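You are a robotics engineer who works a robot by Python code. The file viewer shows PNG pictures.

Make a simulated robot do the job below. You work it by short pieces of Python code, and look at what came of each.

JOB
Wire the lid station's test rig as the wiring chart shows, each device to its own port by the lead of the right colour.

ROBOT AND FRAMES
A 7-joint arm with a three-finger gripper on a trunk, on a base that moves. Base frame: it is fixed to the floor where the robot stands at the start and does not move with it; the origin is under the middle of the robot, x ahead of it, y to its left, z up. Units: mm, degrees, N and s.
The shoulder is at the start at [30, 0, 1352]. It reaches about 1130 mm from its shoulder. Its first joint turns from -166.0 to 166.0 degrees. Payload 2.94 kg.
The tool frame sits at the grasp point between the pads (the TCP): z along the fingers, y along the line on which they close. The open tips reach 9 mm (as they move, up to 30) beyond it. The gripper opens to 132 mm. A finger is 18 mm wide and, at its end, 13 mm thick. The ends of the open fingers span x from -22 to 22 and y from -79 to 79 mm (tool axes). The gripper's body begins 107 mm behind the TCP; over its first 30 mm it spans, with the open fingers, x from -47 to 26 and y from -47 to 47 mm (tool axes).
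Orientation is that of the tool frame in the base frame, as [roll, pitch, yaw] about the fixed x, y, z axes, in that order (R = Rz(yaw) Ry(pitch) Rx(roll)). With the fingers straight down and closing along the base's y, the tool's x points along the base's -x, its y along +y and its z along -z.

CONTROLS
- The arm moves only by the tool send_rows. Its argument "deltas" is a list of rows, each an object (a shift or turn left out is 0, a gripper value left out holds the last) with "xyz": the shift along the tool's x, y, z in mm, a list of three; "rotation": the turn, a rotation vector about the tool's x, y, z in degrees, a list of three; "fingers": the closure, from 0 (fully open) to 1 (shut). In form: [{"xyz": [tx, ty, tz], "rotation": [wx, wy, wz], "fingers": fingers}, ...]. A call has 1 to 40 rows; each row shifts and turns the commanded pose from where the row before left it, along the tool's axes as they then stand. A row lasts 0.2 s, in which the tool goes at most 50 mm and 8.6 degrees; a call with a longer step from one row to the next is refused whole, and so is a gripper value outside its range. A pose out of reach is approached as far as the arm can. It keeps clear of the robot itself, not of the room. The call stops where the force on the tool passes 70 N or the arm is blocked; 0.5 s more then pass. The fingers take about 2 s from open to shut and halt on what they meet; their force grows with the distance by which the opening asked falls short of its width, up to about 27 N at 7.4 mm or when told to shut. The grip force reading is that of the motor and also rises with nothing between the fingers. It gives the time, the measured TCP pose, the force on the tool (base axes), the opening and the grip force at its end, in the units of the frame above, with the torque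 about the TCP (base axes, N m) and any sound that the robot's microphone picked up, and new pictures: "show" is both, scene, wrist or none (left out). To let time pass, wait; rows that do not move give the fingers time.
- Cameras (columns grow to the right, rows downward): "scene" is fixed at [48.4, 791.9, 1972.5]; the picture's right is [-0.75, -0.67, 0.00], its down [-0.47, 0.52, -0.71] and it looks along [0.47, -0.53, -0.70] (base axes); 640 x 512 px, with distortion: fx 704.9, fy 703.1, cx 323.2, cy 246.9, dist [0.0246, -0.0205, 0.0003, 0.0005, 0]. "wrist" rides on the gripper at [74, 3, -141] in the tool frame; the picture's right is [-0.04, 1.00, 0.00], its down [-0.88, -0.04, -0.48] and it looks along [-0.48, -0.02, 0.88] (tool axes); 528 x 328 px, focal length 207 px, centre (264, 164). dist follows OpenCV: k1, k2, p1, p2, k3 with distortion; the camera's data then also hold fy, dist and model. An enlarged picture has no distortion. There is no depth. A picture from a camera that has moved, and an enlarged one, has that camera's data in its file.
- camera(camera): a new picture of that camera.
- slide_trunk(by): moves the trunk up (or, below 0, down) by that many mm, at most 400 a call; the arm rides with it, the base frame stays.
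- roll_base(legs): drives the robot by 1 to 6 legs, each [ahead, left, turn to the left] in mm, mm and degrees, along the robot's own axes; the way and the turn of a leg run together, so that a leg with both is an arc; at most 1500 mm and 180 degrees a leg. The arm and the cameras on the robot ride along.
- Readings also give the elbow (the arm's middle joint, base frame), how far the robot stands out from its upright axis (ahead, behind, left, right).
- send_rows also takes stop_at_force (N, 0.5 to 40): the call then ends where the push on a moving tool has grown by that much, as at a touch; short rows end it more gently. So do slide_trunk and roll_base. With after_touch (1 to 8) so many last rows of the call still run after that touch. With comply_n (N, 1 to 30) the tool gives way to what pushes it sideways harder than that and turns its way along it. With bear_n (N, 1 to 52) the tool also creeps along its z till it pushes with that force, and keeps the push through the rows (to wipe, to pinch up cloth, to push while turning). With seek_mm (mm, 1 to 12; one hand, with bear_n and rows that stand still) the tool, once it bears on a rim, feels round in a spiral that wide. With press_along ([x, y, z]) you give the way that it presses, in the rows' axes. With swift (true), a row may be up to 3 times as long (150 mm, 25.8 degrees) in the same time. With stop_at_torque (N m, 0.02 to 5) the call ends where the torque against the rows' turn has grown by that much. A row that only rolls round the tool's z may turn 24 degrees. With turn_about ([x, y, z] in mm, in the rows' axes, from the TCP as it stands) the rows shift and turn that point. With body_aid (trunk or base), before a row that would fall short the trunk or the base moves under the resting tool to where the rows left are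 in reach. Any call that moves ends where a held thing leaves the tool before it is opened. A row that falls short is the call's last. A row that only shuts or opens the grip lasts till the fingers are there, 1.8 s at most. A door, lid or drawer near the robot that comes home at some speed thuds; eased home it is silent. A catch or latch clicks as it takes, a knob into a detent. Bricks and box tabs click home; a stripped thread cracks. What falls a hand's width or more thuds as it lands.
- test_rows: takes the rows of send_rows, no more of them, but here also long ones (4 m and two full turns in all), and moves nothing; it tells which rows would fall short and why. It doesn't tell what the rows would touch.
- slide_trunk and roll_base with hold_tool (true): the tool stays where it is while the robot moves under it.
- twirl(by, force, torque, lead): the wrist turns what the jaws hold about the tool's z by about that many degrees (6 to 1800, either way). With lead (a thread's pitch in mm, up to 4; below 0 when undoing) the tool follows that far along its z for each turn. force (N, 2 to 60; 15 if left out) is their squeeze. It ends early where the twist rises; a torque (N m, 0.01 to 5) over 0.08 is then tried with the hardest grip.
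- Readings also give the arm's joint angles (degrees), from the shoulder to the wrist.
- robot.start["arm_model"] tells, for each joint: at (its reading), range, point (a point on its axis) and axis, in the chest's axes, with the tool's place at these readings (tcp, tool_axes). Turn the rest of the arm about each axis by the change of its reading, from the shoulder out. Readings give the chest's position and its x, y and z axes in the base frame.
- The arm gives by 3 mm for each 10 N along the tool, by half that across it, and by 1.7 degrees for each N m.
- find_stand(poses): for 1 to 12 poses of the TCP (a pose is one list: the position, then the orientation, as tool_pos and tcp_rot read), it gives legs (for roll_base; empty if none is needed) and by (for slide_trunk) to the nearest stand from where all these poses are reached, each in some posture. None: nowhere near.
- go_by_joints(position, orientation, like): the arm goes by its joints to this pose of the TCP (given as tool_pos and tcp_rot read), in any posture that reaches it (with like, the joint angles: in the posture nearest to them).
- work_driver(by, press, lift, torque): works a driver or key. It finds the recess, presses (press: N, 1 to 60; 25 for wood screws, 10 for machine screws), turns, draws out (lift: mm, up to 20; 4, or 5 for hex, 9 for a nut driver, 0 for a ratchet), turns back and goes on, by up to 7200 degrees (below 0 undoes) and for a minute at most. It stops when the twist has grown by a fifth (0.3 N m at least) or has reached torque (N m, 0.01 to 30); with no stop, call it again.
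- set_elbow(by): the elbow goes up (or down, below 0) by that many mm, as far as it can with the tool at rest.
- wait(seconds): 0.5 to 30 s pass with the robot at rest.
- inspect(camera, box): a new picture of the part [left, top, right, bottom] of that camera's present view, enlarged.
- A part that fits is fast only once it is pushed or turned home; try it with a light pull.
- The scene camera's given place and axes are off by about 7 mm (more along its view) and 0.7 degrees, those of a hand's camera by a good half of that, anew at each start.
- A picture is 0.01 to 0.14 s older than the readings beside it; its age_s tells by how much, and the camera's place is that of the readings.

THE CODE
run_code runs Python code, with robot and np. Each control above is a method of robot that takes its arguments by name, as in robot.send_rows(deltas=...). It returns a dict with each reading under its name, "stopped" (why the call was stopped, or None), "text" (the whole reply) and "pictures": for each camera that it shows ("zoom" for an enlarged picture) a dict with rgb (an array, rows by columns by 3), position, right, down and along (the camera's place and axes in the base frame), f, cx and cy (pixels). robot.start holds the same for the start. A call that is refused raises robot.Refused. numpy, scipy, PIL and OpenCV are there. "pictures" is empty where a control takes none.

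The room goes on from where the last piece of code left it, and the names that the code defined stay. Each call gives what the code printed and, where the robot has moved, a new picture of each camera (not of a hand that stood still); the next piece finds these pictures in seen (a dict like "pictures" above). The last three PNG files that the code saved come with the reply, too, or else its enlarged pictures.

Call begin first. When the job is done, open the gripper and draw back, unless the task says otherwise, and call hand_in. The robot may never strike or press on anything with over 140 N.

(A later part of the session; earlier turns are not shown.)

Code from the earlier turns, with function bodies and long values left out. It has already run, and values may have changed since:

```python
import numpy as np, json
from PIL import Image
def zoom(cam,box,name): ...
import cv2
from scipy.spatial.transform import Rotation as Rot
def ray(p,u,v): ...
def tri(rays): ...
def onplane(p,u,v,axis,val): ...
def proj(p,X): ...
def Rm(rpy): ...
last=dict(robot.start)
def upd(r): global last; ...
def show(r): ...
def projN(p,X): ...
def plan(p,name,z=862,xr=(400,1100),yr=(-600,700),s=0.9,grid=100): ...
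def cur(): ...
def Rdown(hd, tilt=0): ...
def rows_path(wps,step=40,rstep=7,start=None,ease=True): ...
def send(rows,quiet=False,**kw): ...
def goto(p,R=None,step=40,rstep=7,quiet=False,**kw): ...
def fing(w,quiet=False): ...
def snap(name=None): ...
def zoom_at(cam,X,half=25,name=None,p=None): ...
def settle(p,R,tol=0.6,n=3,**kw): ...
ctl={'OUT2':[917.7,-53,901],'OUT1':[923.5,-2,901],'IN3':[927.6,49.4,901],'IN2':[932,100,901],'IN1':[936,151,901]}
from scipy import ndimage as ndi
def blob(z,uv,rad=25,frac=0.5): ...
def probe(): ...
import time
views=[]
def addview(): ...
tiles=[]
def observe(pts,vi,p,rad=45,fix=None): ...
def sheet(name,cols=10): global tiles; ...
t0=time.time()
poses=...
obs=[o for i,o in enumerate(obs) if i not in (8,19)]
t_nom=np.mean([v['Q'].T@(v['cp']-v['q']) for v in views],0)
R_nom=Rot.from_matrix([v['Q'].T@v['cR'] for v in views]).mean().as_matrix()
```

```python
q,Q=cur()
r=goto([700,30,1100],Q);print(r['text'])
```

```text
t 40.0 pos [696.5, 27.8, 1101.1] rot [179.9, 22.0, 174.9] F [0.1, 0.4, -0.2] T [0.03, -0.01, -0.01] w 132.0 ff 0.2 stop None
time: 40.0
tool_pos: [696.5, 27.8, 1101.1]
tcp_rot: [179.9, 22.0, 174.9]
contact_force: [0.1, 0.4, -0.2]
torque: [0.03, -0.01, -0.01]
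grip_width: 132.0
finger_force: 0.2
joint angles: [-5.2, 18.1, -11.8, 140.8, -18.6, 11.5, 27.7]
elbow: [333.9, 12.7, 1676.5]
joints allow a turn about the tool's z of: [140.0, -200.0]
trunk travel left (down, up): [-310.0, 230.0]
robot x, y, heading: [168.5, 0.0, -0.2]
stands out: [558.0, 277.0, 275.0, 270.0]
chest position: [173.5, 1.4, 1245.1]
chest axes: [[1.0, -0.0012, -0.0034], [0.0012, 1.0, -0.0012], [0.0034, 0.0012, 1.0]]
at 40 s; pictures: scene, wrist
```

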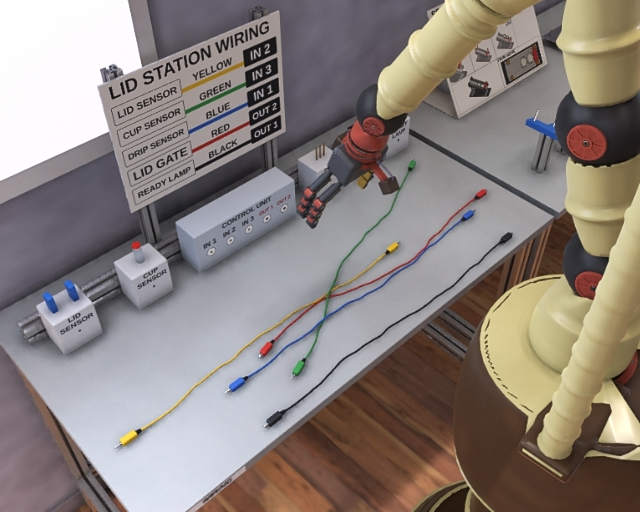

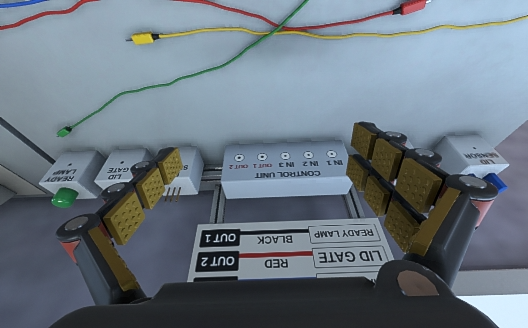

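```python
def goto(p,R=None,step=40,rstep=7,quiet=False,check=True,**kw):
    rows=rows_path([(p,R)],step,rstep)
    if check and len(rows)>2:
        t=robot.test_rows(deltas=rows[:40])['text']
        if 'every row is in reach' not in t: raise RuntimeError(t)
    r=send(rows,quiet=quiet,**kw)
    q,Q=cur()
    if np.linalg.norm(q-np.array(p))>7 and not r['stopped']: print('OFF TARGET',q,p,r['text'])
    return r
r=goto([720,30,1050],Rdown(-5));print(r['joint angles'])
from scipy.optimize import least_squares
def view_pose(v):
    # mean nominal camera pose from both readings
    c1=v['q']+v['Q']@t_nom; R1=v['Q']@R_nom
    R=Rot.from_matrix([R1,v['cR']]).mean().as_matrix()
    return (c1+v['cp'])/2,R
def BA(obs,pts0,free_cam=True,cam0=np.zeros(7),sig_p=0.6,sig_r=0.1,verbose=True):
    names=sorted({o['n'] for o in obs}); vs=sorted({o['v'] for o in obs})
    VP={i:view_pose(views[i]) for i in vs}
    def unpack(x):
        return x[:7],x[7:7+3*len(names)].reshape(-1,3),x[7+3*len(names):].reshape(-1,6)
    def res(x):
        c,P,D=unpack(x); out=[]
        dR=Rot.from_rotvec(np.radians(c[3:6])).as_matrix()
        C={}
        for k,i in enumerate(vs):
            cp,cR=VP[i]; cR=cR@Rot.from_rotvec(np.radians(D[k,3:])).as_matrix()
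            C[i]=(cp+D[k,:3]+cR@c[:3],cR@dR)
        for o in obs:
            cp,cR=C[o['v']]; y=cR.T@(P[names.index(o['n'])]-cp)
            out+=list((y[:2]/y[2]*(1+c[6])-o['xy'])*1240/o.get('s',0.7))
        out+=list((D[:,:3]/sig_p).ravel())+list((D[:,3:]/sig_r).ravel())
        out+=list((c-cam0)/(np.array([4,4,4,.5,.5,.5,.003]) if free_cam else 1e-4))
        return np.array(out)
    x0=np.concatenate([cam0,np.array([pts0[n] for n in names],float).ravel(),np.zeros(6*len(vs))])
    s=least_squares(res,x0,loss='soft_l1',f_scale=2,x_scale='jac')
    c,P,D=unpack(s.x); sd=np.sqrt(np.diag(np.linalg.pinv(s.jac.T@s.jac)))
    if verbose:
        print('cam',np.round(c,4).tolist(),'sd',sd[:7]); print('rms px',np.sqrt(np.mean(s.fun[:2*len(obs)]**2))*0.7,'D rms',np.sqrt((D**2).mean(0)))
        for k,n in enumerate(names): print(n,P[k],sd[7+3*k:10+3*k])
    return c,dict(zip(names,P)),s
camc,PT,s=BA(obs,ctl)
```

```text
t 42.0 pos [724.5, 30.9, 1047.9] rot [-179.9, 0.2, 175.0] F [0.0, -0.2, -0.1] T [0.04, 0.03, 0.0] w 132.0 ff 0.1 stop None
[-3.4, 33.6, -11.6, 122.6, -0.3, 35.0, 8.4]
cam [-0.2122, 3.9412, 1.7211, -0.0709, 0.0409, 0.1489, -0.0001] sd [1.71 1.29 2.01 0.18 0.2  0.3  0.  ]
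rms px 0.09302997948285306 D rms [0.23 0.29 0.24 0.04 0.03 0.02]
IN1 [940.87 154.72 896.07] [1.24 1.58 1.59]
IN2 [935.96 102.66 896.23] [1.06 1.46 1.54]
IN3 [930.94  50.63 896.43] [0.94 1.38 1.53]
OUT1 [926.18  -1.38 896.53] [0.85 1.32 1.54]
OUT2 [921.12 -53.38 896.7 ] [0.84 1.27 1.61]
at 42 s; pictures: scene, wrist
```

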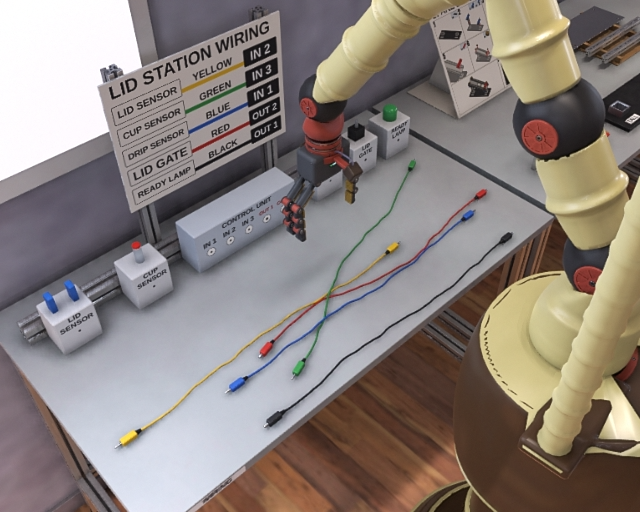

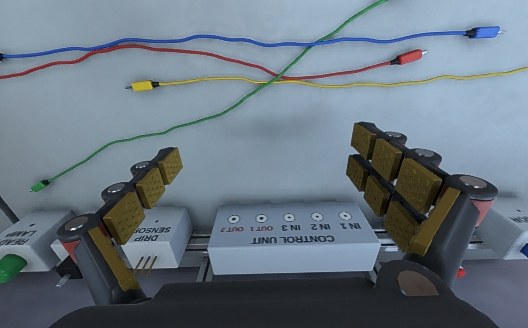

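```python
def fixcam(p):
    cR=np.array([p['right'],p['down'],p['along']]).T
    q,Q=cur()
    c1=q+Q@t_nom; R1=Q@R_nom
    R=Rot.from_matrix([R1,cR]).mean().as_matrix(); cp=(c1+np.array(p['position']))/2
    cp=cp+R@camc[:3]; R=R@Rot.from_rotvec(np.radians(camc[3:6])).as_matrix()
    o=dict(p); o.update(position=cp,right=R[:,0],down=R[:,1],along=R[:,2]); return o
ctl={k:PT[k] for k in PT}
poses=[([800,0,960],40,0),([790,-40,950],85,0),([760,-120,950],85,0),([740,-60,950],110,0),([800,50,930],-5,0),([800,100,960],-50,0),([790,140,950],-95,0),([760,220,950],-95,0),([740,160,950],-120,0),([860,50,930],-5,5),([860,100,915],-5,0),([860,0,915],-5,0)]
for P,h,t in poses:
    r=goto(P,Rdown(h,t),quiet=True)
    if r['stopped']: break
    send([{}],quiet=True)
    vi,p=addview(); observe(ctl,vi,p,rad=26,fix=fixcam)
    print(vi,last['joint angles'])
sheet('a.png')
```

```text
10 [0.1, 47.7, -8.8, 109.2, 0.4, 31.7, -40.5]
11 [3.8, 47.9, -6.7, 108.9, -0.2, 29.7, -88.7]
12 [12.3, 45.8, -4.8, 111.4, 0.5, 27.4, -97.9]
13 [6.2, 42.6, -3.0, 115.2, -0.4, 25.0, -115.8]
14 [-4.8, 47.9, -1.0, 103.9, 0.0, 28.8, 9.9]
15 [-9.5, 45.4, -0.9, 103.0, -0.2, 32.0, 59.6]
16 [-13.1, 45.2, 0.8, 102.5, 0.4, 31.0, 107.6]
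17 [-21.4, 44.4, 1.8, 102.7, 0.0, 30.9, 116.3]
18 [-16.3, 40.4, 4.2, 108.4, 0.7, 26.6, 135.5]
19 [-4.8, 48.3, 3.7, 94.0, -2.4, 28.9, 11.7]
20 [-8.5, 52.5, 3.1, 88.8, 0.3, 35.0, 13.6]
21 [0.1, 51.2, 4.4, 89.6, 0.0, 34.5, 4.7]
at 70 s; pictures: scene, wrist, a.png
```

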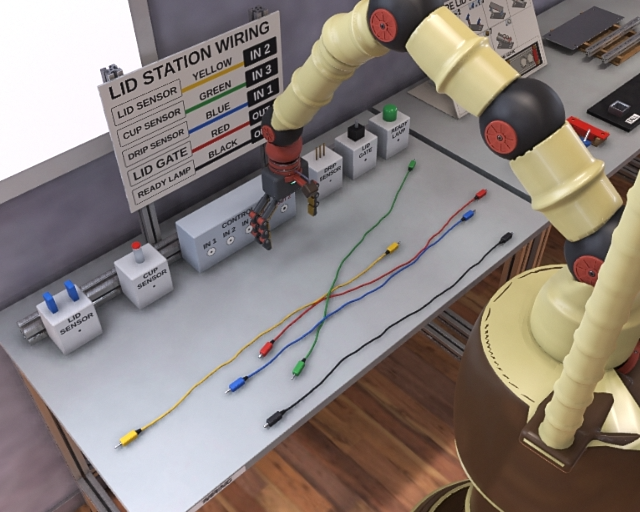

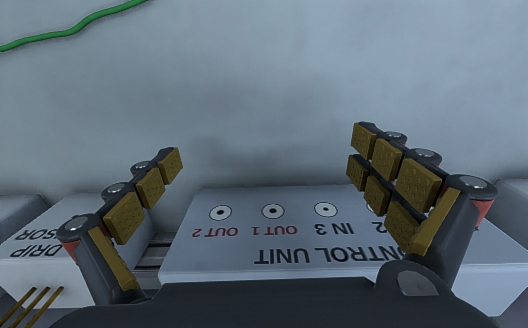

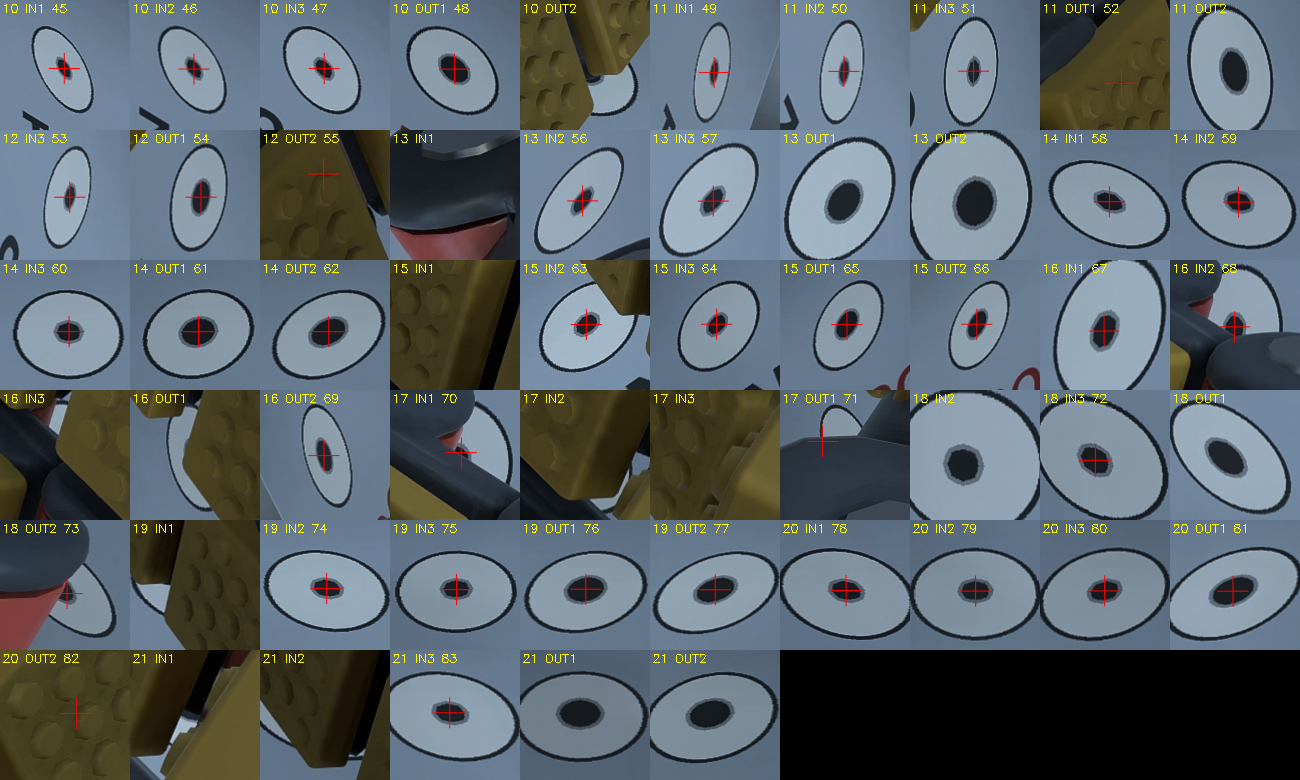

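```python
obs=[o for i,o in enumerate(obs) if i not in (52,55,68,70,71,73,82)]
camc,PT,s=BA(obs,ctl)
ctl={k:PT[k] for k in PT}
def goto_via(p,R,z=980,**kw):
    q,Q=cur()
    if q[2]<z-3: goto([q[0],q[1],z],Q,quiet=True)
    goto([p[0],p[1],max(z,p[2])],R,quiet=True)
    if p[2]<z: goto(p,R,quiet=True,**kw)
    show(last)
goto([800,0,980],Rdown(-5))
goto([612,-340,930],Rdown(-92))
print(last['joint angles'])
p=fixcam(snap())
z=fixcam(zoom_at('wrist',[610,-352,863],36,'a.png',p))
```

```text
cam [-0.6589, 2.8591, 2.7321, -0.0697, 0.1459, 0.2974, -0.0005] sd [0.51 0.59 1.25 0.09 0.09 0.1  0.  ]
rms px 0.0873943100525006 D rms [0.25 0.3  0.28 0.04 0.04 0.02]
IN1 [940.69 154.53 895.35] [0.48 0.46 1.08]
IN2 [935.75 102.53 895.35] [0.41 0.38 1.07]
IN3 [930.75  50.54 895.38] [0.36 0.34 1.06]
OUT1 [925.85  -1.41 895.42] [0.35 0.35 1.05]
OUT2 [920.82 -53.35 895.4 ] [0.4  0.41 1.05]
t 71.3 pos [801.1, 2.9, 980.9] rot [-179.9, 0.2, 175.2] F [0.6, -1.2, 0.2] T [0.0, 0.03, 0.02] w 132.0 ff 0.0 stop None
t 75.1 pos [609.2, -341.1, 930.1] rot [-179.4, -0.3, 87.6] F [0.4, -0.1, -0.2] T [0.0, 0.0, 0.0] w 132.0 ff 0.0 stop None
[39.7, 36.2, 13.4, 107.0, -0.2, 23.7, 52.7]
at 75 s; pictures: scene, wrist, a.png
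```

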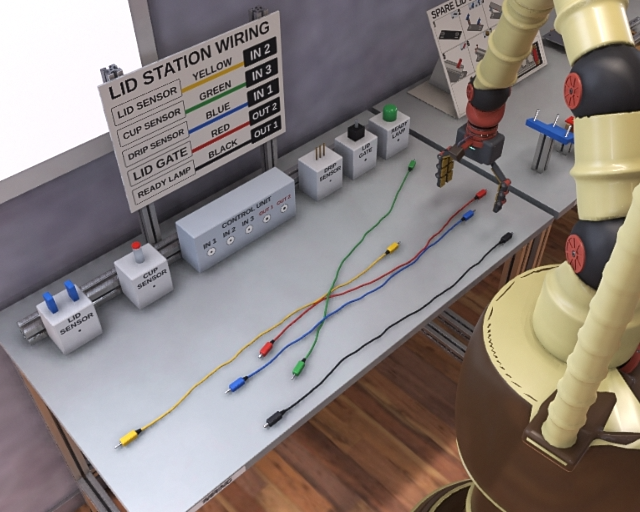

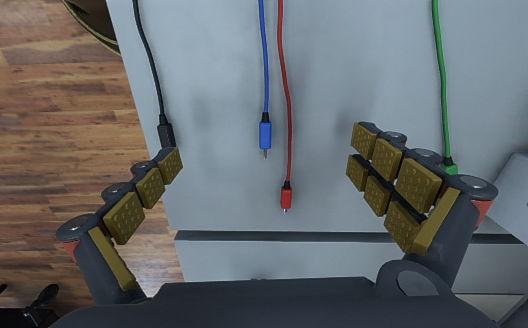

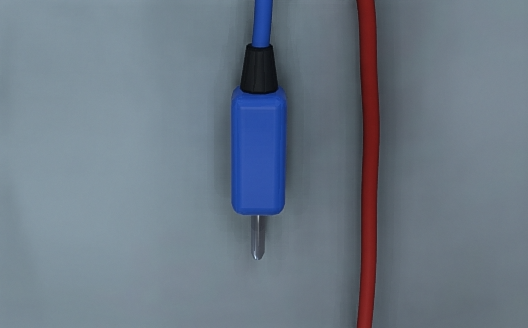

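```python
zA=z
goto([612,-340,915],Rdown(-5));send([{}],quiet=True)
p=fixcam(snap()); zB=fixcam(zoom_at('wrist',[610,-352,863],30,'a.png',p))
goto([560,-350,920],Rdown(-5));send([{}],quiet=True)
p=fixcam(snap()); zC=fixcam(zoom_at('wrist',[610,-352,863],28,'b.png',p))
goto([690,-350,920],Rdown(-5));send([{}],quiet=True)
p=fixcam(snap()); zD=fixcam(zoom_at('wrist',[610,-352,863],34,'c.png',p))
```

```text
t 78.2 pos [611.5, -340.7, 913.4] rot [-179.8, 0.1, 174.8] F [0.6, -0.1, 0.2] T [0.0, -0.04, 0.0] w 132.0 ff 0.0 stop None
t 79.4 pos [560.9, -349.1, 920.6] rot [179.8, 0.3, 174.9] F [-0.1, 0.5, 0.1] T [0.01, 0.01, -0.01] w 132.0 ff 0.0 stop None
t 81.2 pos [688.0, -349.9, 919.2] rot [179.9, 0.1, 174.9] F [0.1, 0.1, 0.4] T [0.0, 0.02, -0.04] w 132.0 ff 0.1 stop None
at 82 s; pictures: scene, wrist, a.png, b.png, c.png
```

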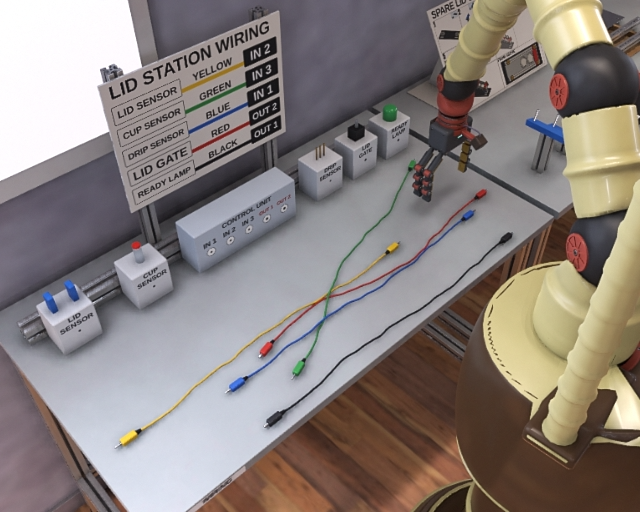

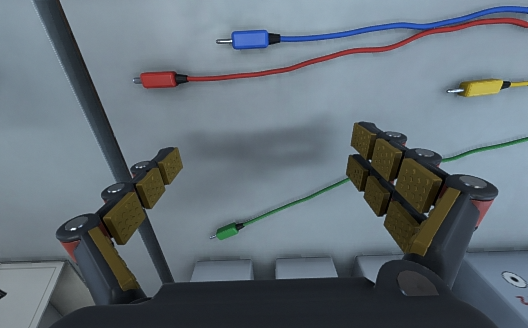

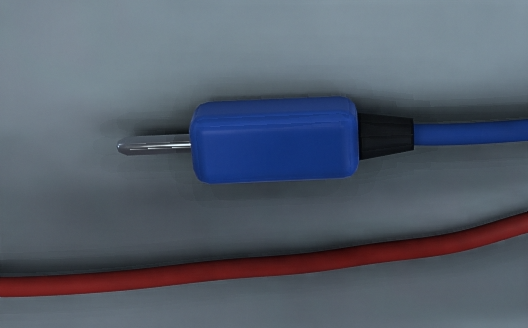

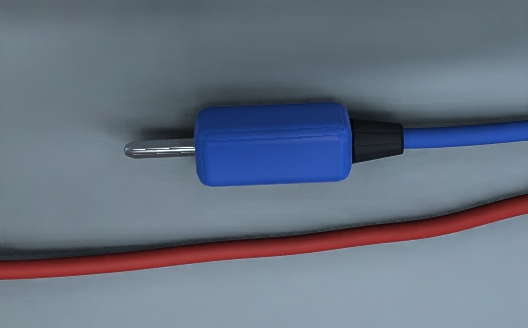

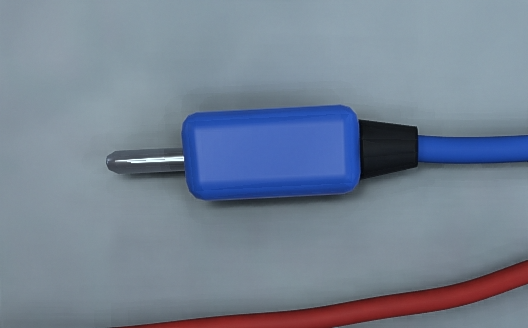

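```python
tip=tri([ray(zA,258,260),ray(zB,117,147),ray(zC,124,150),ray(zD,106,162)]);print(tip)
tail=tri([ray(zA,261,46),ray(zB,414,134),ray(zC,403,139),ray(zD,418,147)]);print(tail)
tip=tip[0];tail=tail[0]
print(np.linalg.norm(tip-tail))
zc_=(tip[2]+tail[2])/2
for nm,z_,pts in [('B',zB,[(191,144),(357,136)]),('C',zC,[(196,147),(351,142)]),('D',zD,[(184,158),(360,149)])]:
    print(nm,[np.linalg.norm(onplane(z_,*uv,2,zc_)-tip) for uv in pts])
print('width',np.linalg.norm(onplane(zD,270,108,2,zc_+4)-onplane(zD,272,197,2,zc_+4)),np.linalg.norm(onplane(zA,231,150,2,zc_+4)-onplane(zA,286,150,2,zc_+4)))
print('pin',np.linalg.norm(onplane(zD,150,149,2,zc_)-onplane(zD,150,172,2,zc_)))
print('sil B',np.linalg.norm(onplane(zB,270,98,2,zc_)-onplane(zB,272,181,2,zc_)),ray(zB,270,140))
print('sil C',np.linalg.norm(onplane(zC,270,104,2,zc_)-onplane(zC,272,184,2,zc_)),ray(zC,270,140))
print(ray(zD,270,150))
```

```text
(array([ 605.62, -378.73,  858.22]), [0.10248269651749198, 0.7025168670591697, 0.4575631576472697, 0.32870006997460416])
(array([ 610.7 , -325.05,  857.96]), [0.2167722033129416, 0.884452975440901, 0.6374280681536111, 0.39698931239366136])
53.916973851918044
B [np.float64(13.576276597779364), np.float64(43.667370592451086)]
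C [np.float64(14.189119663790729), np.float64(44.23084012877574)]
D [np.float64(13.231460946719295), np.float64(43.58649466790593)]
width 12.882533721426144 12.824280791572402
pin 3.430069056774117
sil B 15.707018653515231 (array([ 540.7 , -331.49, 1053.98]), array([ 0.32, -0.09, -0.94]))
sil C 17.991767909879794 (array([ 489.63, -341.47, 1060.76]), array([ 0.5 , -0.04, -0.86]))
(array([ 618.11, -341.36, 1058.52]), array([-0.05, -0.05, -1.  ]))
at 82 s; pictures: none, as the robot has not moved
```

```python
goto([700,-330,915],Rdown(-5))
fing(24)
goto([700,-330,895],Rdown(-5))
r=send([{'xyz':[0,0,1.5]}]*30,stop_at_force=2.5);print(r['text'])
zoom_at('scene',cur()[0]+[0,0,15],45,'a.png')
send([{'xyz':[0,0,-8]}]);fing(13)
r=send([{'xyz':[0,0,1]}]*14,stop_at_force=2.5);print(r['text'])
zoom_at('scene',cur()[0]+[0,0,15],45,'b.png')
zoom('wrist',[200,105,330,186],'c.png')
send([{'xyz':[0,0,-10]}])
```

```text
t 82.9 pos [699.3, -329.2, 916.6] rot [-179.8, -0.3, 174.9] F [0.2, 0.0, 0.3] T [-0.01, 0.0, -0.02] w 132.0 ff 0.1 stop None
t 84.7 pos [700.3, -329.3, 917.0] rot [-179.7, -0.3, 175.2] F [-0.4, 0.3, -1.3] T [0.02, -0.02, 0.01] w 24.4 ff 0.2 stop None
t 85.5 pos [698.7, -329.5, 894.9] rot [179.7, 0.0, 175.1] F [0.0, 0.1, 0.7] T [0.01, 0.01, -0.01] w 24.4 ff 0.0 stop None
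t 88.5 pos [700.1, -329.8, 880.1] rot [179.7, 0.0, 175.1] F [-0.1, -0.7, 1.0] T [0.04, 0.0, 0.01] w 24.4 ff 0.1 stop stopped in row 12: the force on the tool changed by as much as was asked; the commanded pose now lies on the row's line, as far along as the tool got
time: 88.5
tool_pos: [700.1, -329.8, 880.1]
tcp_rot: [179.7, 0.0, 175.1]
contact_force: [-0.1, -0.7, 1.0]
torque: [0.04, 0.0, 0.01]
grip_width: 24.4
finger_force: 0.1
joint angles: [33.5, 45.9, 15.0, 93.0, 0.4, 25.9, -29.2]
elbow: [512.6, -208.1, 1504.9]
joints allow a turn about the tool's z of: [200.0, -140.0]
trunk travel left (down, up): [-340.0, 200.0]
robot x, y, heading: [168.5, 0.0, -0.2]
stands out: [598.0, 277.0, 270.0, 393.0]
chest position: [175.1, -1.5, 1275.5]
chest axes: [[1.0, -0.0011, -0.005], [0.0012, 1.0, 0.002], [0.005, -0.0021, 1.0]]
stopped in row 12: the force on the tool changed by as much as was asked; the commanded pose now lies on the row's line, as far along as the tool got
t 89.0 pos [700.1, -330.2, 887.6] rot [179.7, 0.0, 175.1] F [0.3, 0.8, 0.6] T [0.0, -0.01, -0.01] w 24.4 ff 0.0 stop None
t 90.5 pos [698.9, -331.2, 887.6] rot [179.8, 0.1, 174.9] F [0.4, -0.8, 0.5] T [0.0, -0.01, 0.0] w 13.2 ff 0.1 stop None
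t 93.3 pos [699.3, -330.4, 878.1] rot [180.0, 0.0, 174.8] F [0.4, 0.0, 0.6] T [-0.03, -0.03, 0.03] w 13.2 ff 0.1 stop stopped in row 11: the force on the tool changed by as much as was asked; the commanded pose now lies on the row's line, as far along as the tool got
time: 93.3
tool_pos: [699.3, -330.4, 878.1]
tcp_rot: [180.0, 0.0, 174.8]
contact_force: [0.4, 0.0, 0.6]
torque: [-0.03, -0.03, 0.03]
grip_width: 13.2
finger_force: 0.1
joint angles: [33.4, 45.8, 15.3, 93.0, 0.3, 25.6, -28.6]
elbow: [510.3, -208.1, 1504.4]
joints allow a turn about the tool's z of: [200.0, -140.0]
trunk travel left (down, up): [-340.0, 200.0]
robot x, y, heading: [168.5, 0.0, -0.2]
stands out: [597.0, 277.0, 270.0, 392.0]
chest position: [175.1, -1.5, 1275.5]
chest axes: [[1.0, -0.0012, -0.005], [0.0012, 1.0, 0.0021], [0.005, -0.0021, 1.0]]
stopped in row 11: the force on the tool changed by as much as was asked; the commanded pose now lies on the row's line, as far along as the tool got
t 93.9 pos [701.0, -330.1, 889.0] rot [-179.9, 0.0, 174.8] F [0.1, -0.6, -0.6] T [-0.03, 0.01, 0.0] w 13.2 ff 0.1 stop None
at 94 s; pictures: scene, wrist, a.png, b.png, c.png
```

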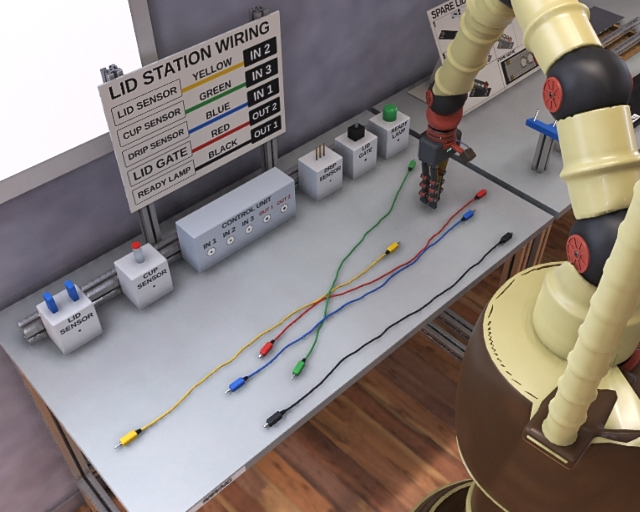

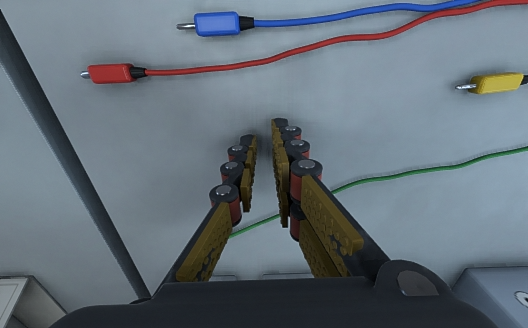

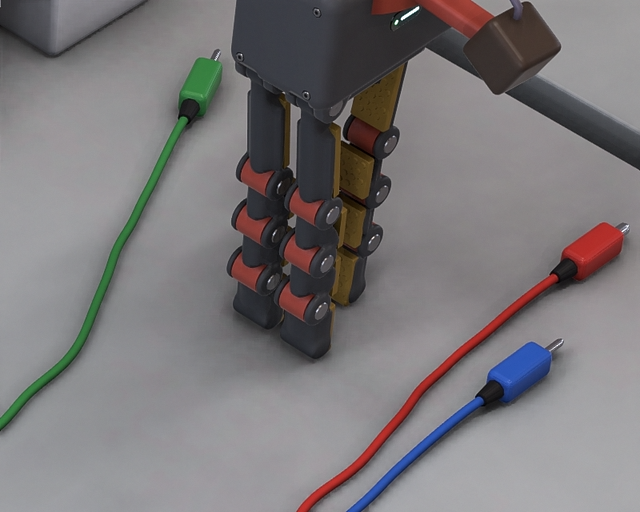

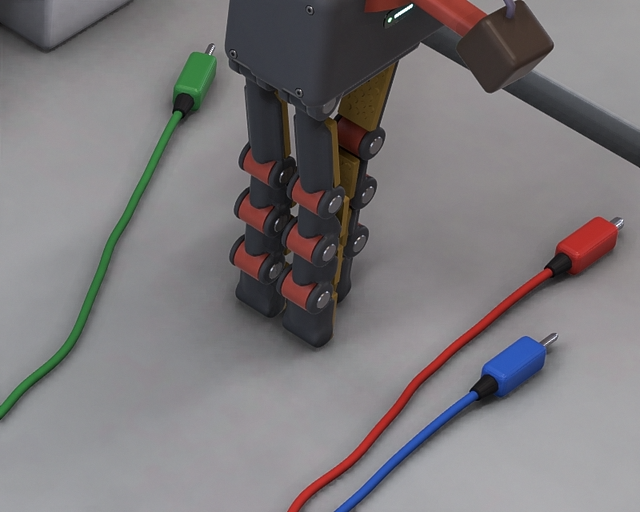

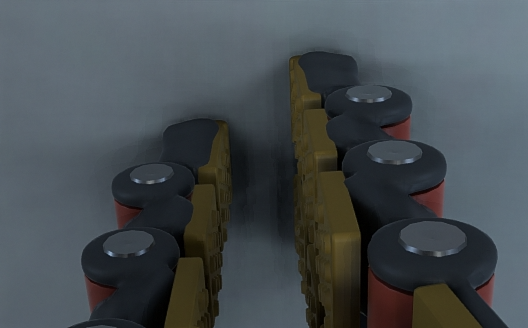

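```python
ZT=851.5; ZP=858.0; ZG=880.7
def rbox(L=30,W=13,r=2.3):
    d=Rot.random(150,random_state=1).apply([0,0,1])
    c=np.array([[a*(L/2-r),b*(W/2-r),e*(W/2-r)] for a in(-1,1) for b in(-1,1) for e in(-1,1)])
    return (c[:,None]+r*d[None]).reshape(-1,3)
BOX=rbox()
def cmask(rgb,col):
    h=cv2.cvtColor(np.ascontiguousarray(rgb),cv2.COLOR_RGB2HSV).astype(int);H,S,V=h[...,0],h[...,1],h[...,2]
    if col=='blue': return (H>100)&(H<125)&(S>135)&(V>45)
    if col=='green': return (H>50)&(H<88)&(S>110)&(V>35)
    if col=='yellow': return (H>17)&(H<35)&(S>130)&(V>60)
    if col=='red': return ((H>168)|(H<8))&(S>120)&(V>40)
    if col=='black': return (V<0.52*np.median(V))&(S<120)
def Rz(h): return Rot.from_euler('z',h,degrees=True).as_matrix()
def fit_plug(col,X,h,name='a.png',half=34):
    p=fixcam(snap()); z=fixcam(zoom_at('wrist',[X[0],X[1],ZP],half,None,p))
    m=cmask(z['rgb'],col)
    m=ndi.binary_fill_holes(ndi.binary_closing(m,iterations=1))
    k=int(z['f']/np.linalg.norm(z['position']-[X[0],X[1],ZP])*(5.5 if col!='black' else 9.5))|1
    mo=cv2.morphologyEx(m.astype('u1'),cv2.MORPH_OPEN,cv2.getStructuringElement(cv2.MORPH_ELLIPSE,(k,k)))
    lab,n=ndi.label(mo); uv=proj(z,[X[0],X[1],ZP])
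    cs=ndi.center_of_mass(mo,lab,range(1,n+1)); i=1+int(np.argmin([np.hypot(c[1]-uv[0],c[0]-uv[1]) for c in cs]))
    ys,xs=np.nonzero(lab==i); P=np.c_[xs,ys]
    ang=np.linspace(0,2*np.pi,72,endpoint=False);Dv=np.c_[np.cos(ang),np.sin(ang)]
    sup=(P@Dv.T).max(0)+0.5
    def model(x): 
        u,v=projN(z,BOX@Rz(x[2]).T+[x[0],x[1],ZP]);return np.c_[u,v]
    c0=onplane(z,xs.mean(),ys.mean(),2,ZP)
    s=least_squares(lambda x:(model(x)@Dv.T).max(0)+x[3]-sup,[c0[0],c0[1],h,0],loss='soft_l1')
    im=z['rgb'].copy()
    cv2.polylines(im,[cv2.convexHull(np.round(model(s.x)).astype('i4'))],True,(255,255,255),1)
    c=np.array([s.x[0],s.x[1],ZP]);d=Rz(s.x[2])[:,0]
    for t in (29,-25): cv2.drawMarker(im,tuple(int(round(a)) for a in proj(z,c+t*d)),(255,0,255),0,12,1)
    Image.fromarray(im).save(name)
    print(col,'centre',c,'heading',round(s.x[2],1),'grow px',round(s.x[3],1),'rms',round(float(np.sqrt(np.mean(s.fun**2))),2))
    return c,s.x[2]
goto([700,-330,980],Rdown(-5));fing(40)
goto([720,30,980],Rdown(40))
goto([672,325,925],Rdown(88));send([{}],quiet=True);print(last['joint angles'])
c,h=fit_plug('blue',[668,332],88)
```

```text
t 95.0 pos [698.4, -329.7, 978.9] rot [-180.0, 0.3, 174.9] F [0.1, 0.4, -0.2] T [0.0, 0.0, 0.01] w 13.2 ff 0.1 stop None
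t 95.9 pos [698.7, -329.6, 978.9] rot [179.9, 0.1, 175.4] F [0.5, 0.1, 0.5] T [-0.01, 0.01, 0.01] w 40.3 ff 0.1 stop None
t 99.1 pos [721.1, 31.2, 981.9] rot [-179.9, -0.1, -140.2] F [0.2, -1.1, 0.5] T [0.0, 0.03, 0.01] w 40.3 ff 0.0 stop None
t 101.3 pos [673.3, 323.3, 923.5] rot [180.0, 0.3, -92.2] F [-0.2, -0.8, 0.0] T [0.05, -0.01, -0.01] w 40.3 ff 0.0 stop None
[-34.1, 37.0, 20.0, 96.5, 0.5, 25.9, -54.2]
blue centre [670.74 338.11 858.  ] heading 83.9 grow px -5.3 rms 2.05
at 102 s; pictures: scene, wrist, a.png
```

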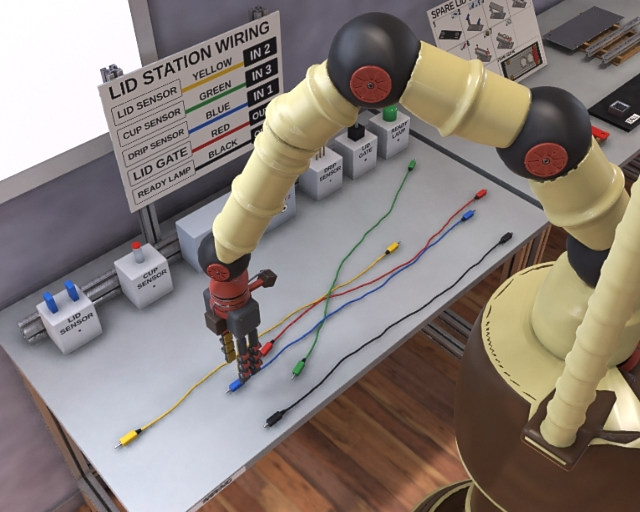

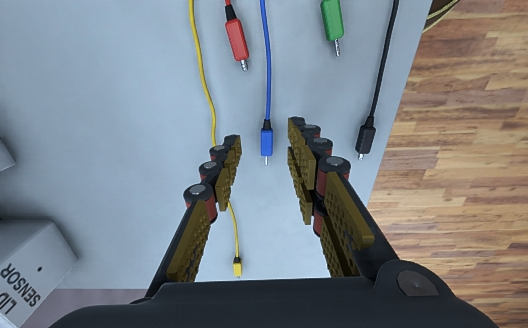

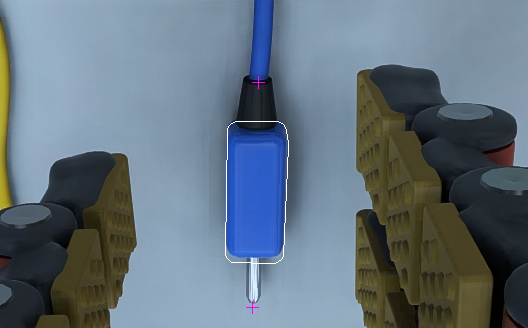

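```python
ang=np.linspace(0,2*np.pi,72,endpoint=False);Dv=np.c_[np.cos(ang),np.sin(ang)]
sups=[]
for z_ in (zA,zB,zC,zD):
    m=ndi.binary_fill_holes(ndi.binary_closing(cmask(z_['rgb'],'blue'),iterations=2))
    lab,n=ndi.label(m);uv=proj(z_,[608,-350,858]).astype(int)
    ys,xs=np.nonzero(lab==lab[uv[1],uv[0]]);sups.append((np.c_[xs,ys]@Dv.T).max(0)+.5)
DD=Rot.random(300,random_state=1).apply([0,0,1])
def rbox2(L,W,H,r):
    c=np.array([[a*(L/2-r),b*(W/2-r),e*(H/2-r)] for a in(-1,1) for b in(-1,1) for e in(-1,1)])
    return (c[:,None]+r*DD[None]).reshape(-1,3)
def res(x):
    B=rbox2(*x[:4])@Rz(x[7]).T+x[4:7];out=[]
    for k,z_ in enumerate((zA,zB,zC,zD)):
        u,v=projN(z_,B);out+=list((np.c_[u+x[8+2*k],v+x[9+2*k]]@Dv.T).max(0)-sups[k])
    return np.r_[out,x[8:]*1.0]
s=least_squares(res,[30,13,13,2.3,608,-350,858,-95]+[0]*8,loss='soft_l1');print(s.x,np.sqrt(np.mean(s.fun**2)))
BOX=rbox2(*s.x[:4])
c,h=fit_plug('blue',c,h)
```

```text
[  30.18   12.8    13.46    3.13  608.44 -350.14  857.05  -95.23   -1.12
   -0.15    0.19   -3.77    1.96    3.86   -1.41    0.36] 0.5371492415412561
blue centre [670.66 338.11 858.  ] heading 83.9 grow px -3.3 rms 1.88
at 102 s; pictures: a.png
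```

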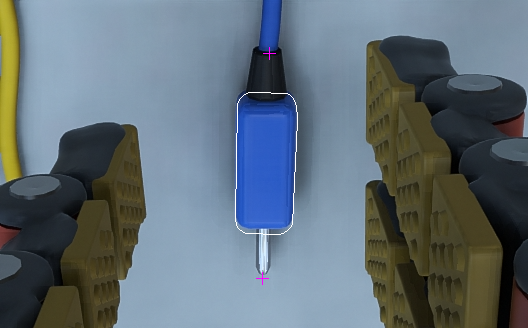

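```python
def approach_plug(c,h,back=7.5,w=24):
    d=Rz(h)[:,0]; P=np.array(c)-back*d; R=Rdown(h)
    fing(w,quiet=True)
    goto([P[0],P[1],897],R,quiet=True)
    send([{}],quiet=True)
    return P,R
def rel_plug(col,c,h,name='a.png'):
    # plug in the tool frame, free of the pose readings' noise
    c,h=fit_plug(col,c,h,name,half=36)
    return c,h
P,R=approach_plug(c,h,w=30);show(last)
c2,h2=fit_plug('blue',c,h,half=38)
q,Q=cur();print(Q.T@(c2-q))
```

```text
t 105.3 pos [670.3, 331.9, 896.5] rot [-179.7, -0.1, -95.7] F [0.6, -1.3, -0.4] T [0.01, -0.03, 0.03] w 30.6 ff 0.1 stop None
blue centre [671.41 337.51 858.  ] heading 85.1 grow px -3.4 rms 1.85
[-5.76 -0.35 38.49]
at 105 s; pictures: scene, wrist, a.png
```

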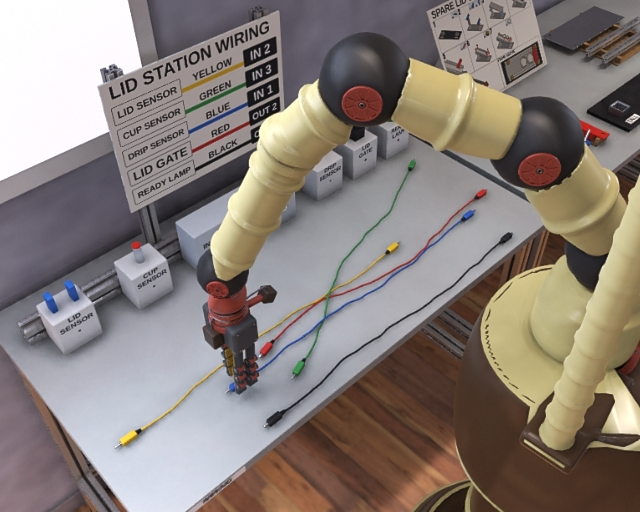

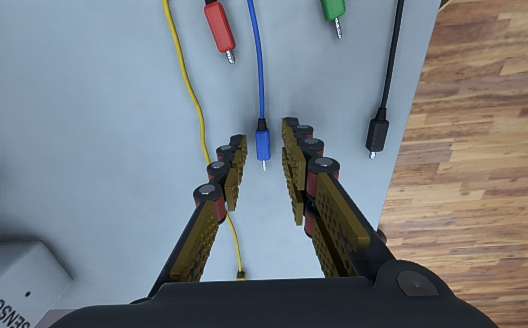

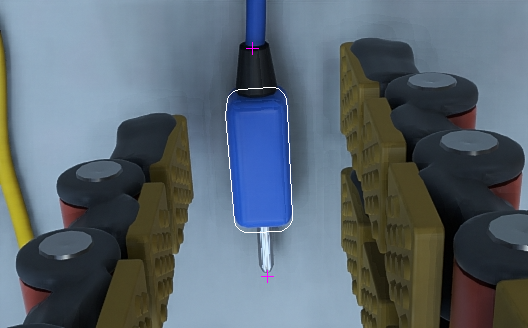

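```python
send([{'xyz':[1.5,-0.3,8]}])
r=send([{'xyz':[0,0,1]}]*14,stop_at_force=2.0)
send([{'xyz':[0,0,-1.5]},{}])
fing(5);send([{},{}])
zW=zoom('wrist',[208,110,318,178],'a.png')
zoom_at('scene',cur()[0]+[0,0,-10],42,'b.png')
```

```text
t 105.8 pos [669.1, 330.7, 888.9] rot [-179.8, -0.1, -95.7] F [0.1, -0.2, 0.7] T [-0.02, 0.02, 0.02] w 30.6 ff 0.0 stop None
t 108.8 pos [669.1, 330.7, 880.3] rot [-179.8, -0.1, -95.7] F [0.0, 0.7, -0.2] T [0.04, 0.0, 0.0] w 30.6 ff 0.0 stop stopped in row 12: the force on the tool changed by as much as was asked; the commanded pose now lies on the row's line, as far along as the tool got
t 109.3 pos [668.0, 330.2, 880.9] rot [-179.7, -0.1, -95.7] F [-0.2, -0.5, 0.1] T [0.03, 0.01, 0.02] w 30.6 ff 0.0 stop None
t 110.5 pos [668.1, 330.4, 881.1] rot [-179.8, -0.2, -96.2] F [-0.8, -0.4, 0.6] T [0.01, 0.01, 0.01] w 13.3 ff 20.2 stop None
t 111.0 pos [668.1, 330.4, 881.1] rot [-179.8, -0.2, -96.2] F [0.0, 0.4, 0.2] T [0.0, 0.02, 0.01] w 13.3 ff 19.9 stop None
at 111 s; pictures: scene, wrist, a.png, b.png
```

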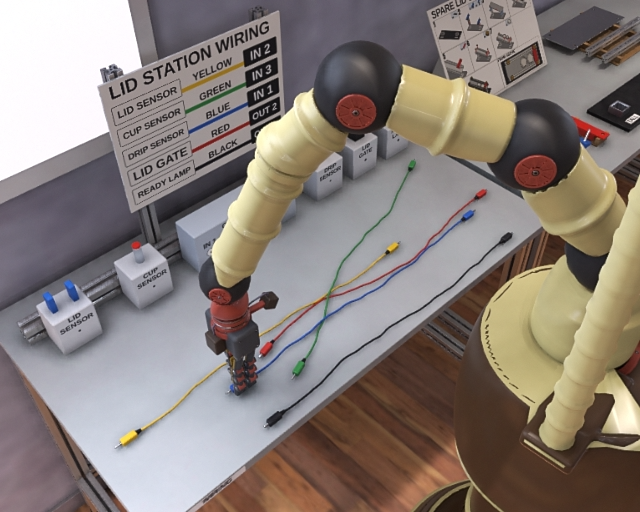

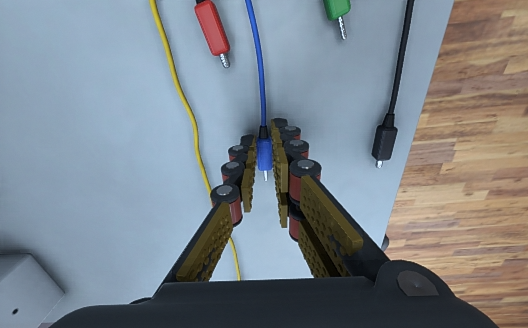

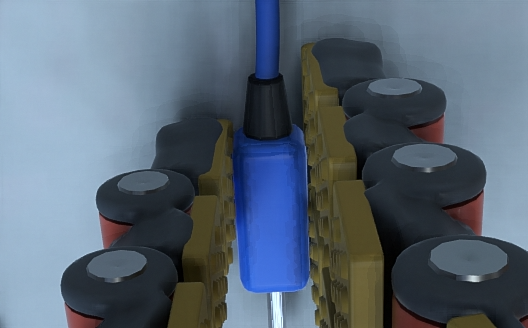

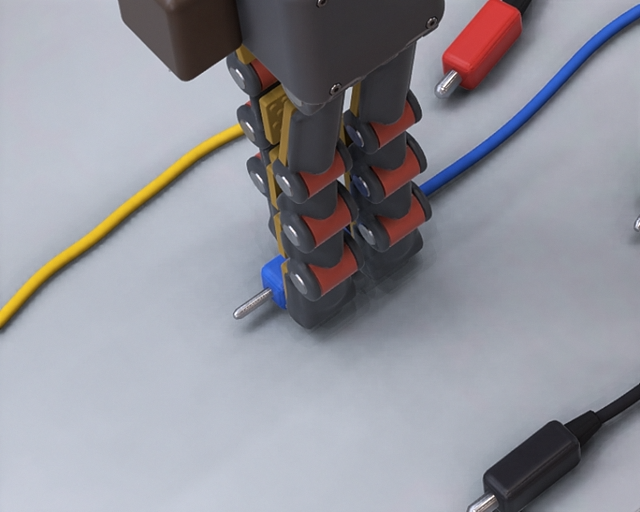

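```python
send([{'xyz':[0,0,-10]}]*3)
zoom('wrist',[208,125,318,193],'a.png')
goto([650,270,1030],Rdown(85),step=25)
goto([600,170,1150],Rdown(88),step=25)
send([{}]*3)
```

```text
t 112.0 pos [667.3, 329.7, 912.6] rot [-179.7, -0.1, -96.2] F [0.2, 0.3, -0.4] T [-0.02, 0.01, 0.01] w 13.3 ff 20.6 stop None
t 113.6 pos [651.9, 271.9, 1028.7] rot [179.8, -0.2, -94.7] F [-0.7, -0.1, -0.9] T [0.03, 0.02, 0.01] w 13.3 ff 20.5 stop None
t 115.5 pos [600.0, 168.1, 1150.2] rot [180.0, 0.5, -92.2] F [-0.4, -1.1, 0.1] T [-0.01, 0.02, 0.01] w 13.3 ff 20.4 stop None
t 116.3 pos [600.3, 168.5, 1150.1] rot [180.0, 0.5, -92.2] F [0.5, -0.5, -0.7] T [-0.01, 0.03, -0.02] w 13.3 ff 20.5 stop None
at 116 s; pictures: scene, wrist, a.png
```

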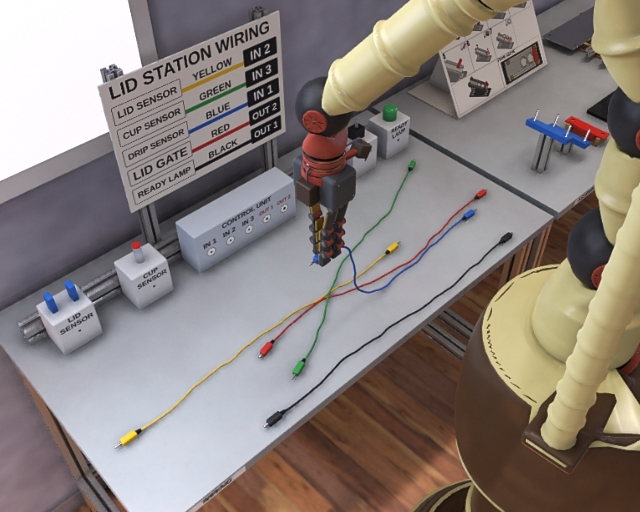

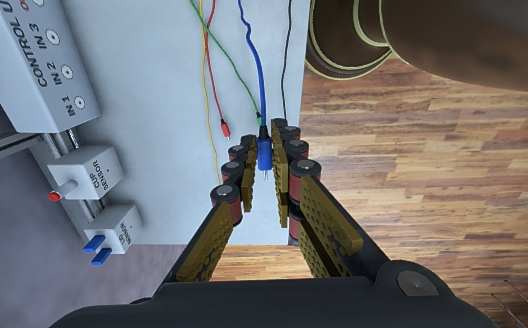

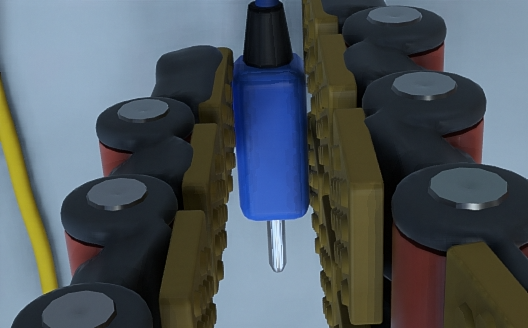

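```python
goto([555,200,1110],Rdown(100),step=25)
goto([550,265,1020],Rdown(97),step=20)
goto([565,300,945],Rdown(88),step=15)
send([{}]*2)
plan(robot.camera(camera='scene')['pictures']['scene'],'a.png',z=860,xr=(480,860),yr=(-200,480),s=1.5)
```

```text
t 117.5 pos [554.1, 199.5, 1110.4] rot [179.9, -0.4, -79.9] F [0.0, -0.1, -0.6] T [0.05, -0.03, 0.0] w 13.3 ff 20.2 stop None
t 119.1 pos [551.3, 264.8, 1018.9] rot [179.8, 0.1, -83.2] F [0.6, -0.1, 0.4] T [0.04, 0.02, -0.02] w 13.3 ff 20.5 stop None
t 120.8 pos [564.6, 301.3, 945.7] rot [-179.5, 0.0, -91.6] F [-0.6, 1.0, 0.2] T [-0.02, -0.02, 0.01] w 13.3 ff 20.8 stop None
t 121.2 pos [564.5, 301.0, 945.7] rot [-179.5, 0.0, -91.6] F [-0.2, -0.5, 1.2] T [0.0, 0.01, 0.0] w 13.3 ff 20.7 stop None
at 121 s; pictures: scene, wrist, a.png
```

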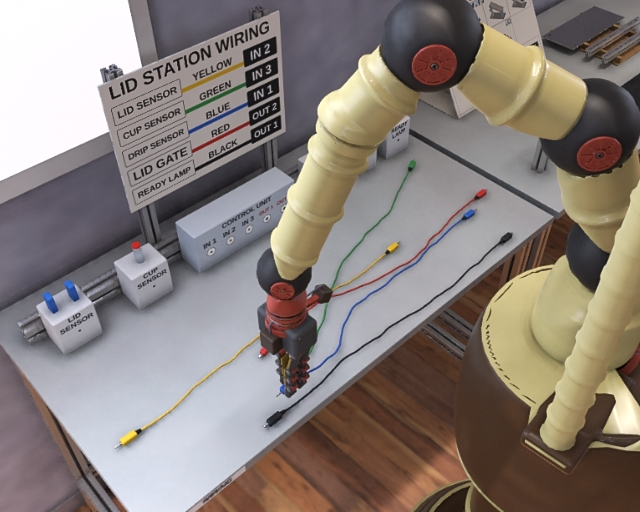

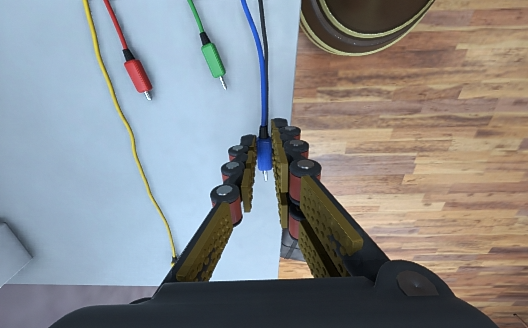

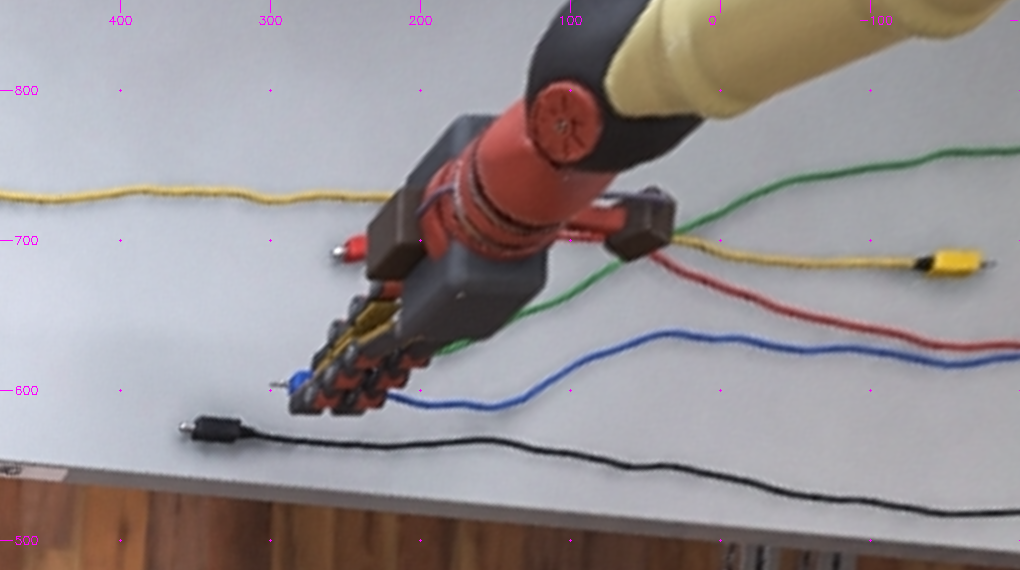

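```python
goto([575,312,905],Rdown(75),step=12)
goto([598,312,889],Rdown(62),step=10)
r=send([{'xyz':[0,0,1]}]*12,stop_at_force=2.0)
send([{'xyz':[0,0,-0.8]}])
fing(26)
send([{'xyz':[0,0,-15]}]*3)
fing(40)
goto([612,222,925],Rdown(105));send([{}],quiet=True)
c,h=fit_plug('green',[608,230],105,half=45)
```

```text
t 122.4 pos [576.5, 311.6, 904.6] rot [179.9, 0.0, -105.2] F [0.2, 0.9, -0.5] T [0.02, 0.01, 0.0] w 13.3 ff 20.8 stop None
t 123.4 pos [596.5, 311.2, 889.0] rot [179.7, -0.2, -118.1] F [0.0, -0.4, -1.2] T [0.0, 0.0, 0.03] w 13.3 ff 20.7 stop None
t 125.9 pos [597.5, 312.6, 881.9] rot [179.8, 0.0, -118.1] F [-1.0, 0.2, 0.1] T [-0.01, -0.02, 0.02] w 13.3 ff 20.1 stop stopped in row 10: the force on the tool changed by as much as was asked; the commanded pose now lies on the row's line, as far along as the tool got
t 126.1 pos [597.4, 312.5, 882.0] rot [179.8, 0.0, -118.1] F [-0.7, -0.5, -0.5] T [0.03, -0.03, -0.02] w 13.3 ff 20.4 stop None
t 127.1 pos [597.2, 312.5, 882.4] rot [179.7, -0.1, -118.1] F [0.3, 0.0, 0.7] T [-0.02, 0.02, 0.0] w 26.4 ff 0.0 stop None
t 128.2 pos [596.5, 311.3, 927.4] rot [179.8, 0.0, -118.1] F [0.0, -0.4, 0.4] T [-0.01, 0.04, 0.0] w 26.4 ff 0.0 stop None
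t 128.9 pos [596.6, 311.3, 927.3] rot [179.7, -0.1, -118.1] F [-0.3, 0.9, 0.0] T [0.0, -0.01, 0.0] w 40.4 ff 0.1 stop None
t 130.8 pos [611.9, 221.9, 925.6] rot [-179.8, 0.3, -74.9] F [0.9, 0.2, 0.0] T [-0.03, 0.02, 0.01] w 40.4 ff 0.2 stop None
green centre [609.5  234.46 858.  ] heading 105.1 grow px -2.5 rms 1.49
at 131 s; pictures: scene, wrist, a.png
```

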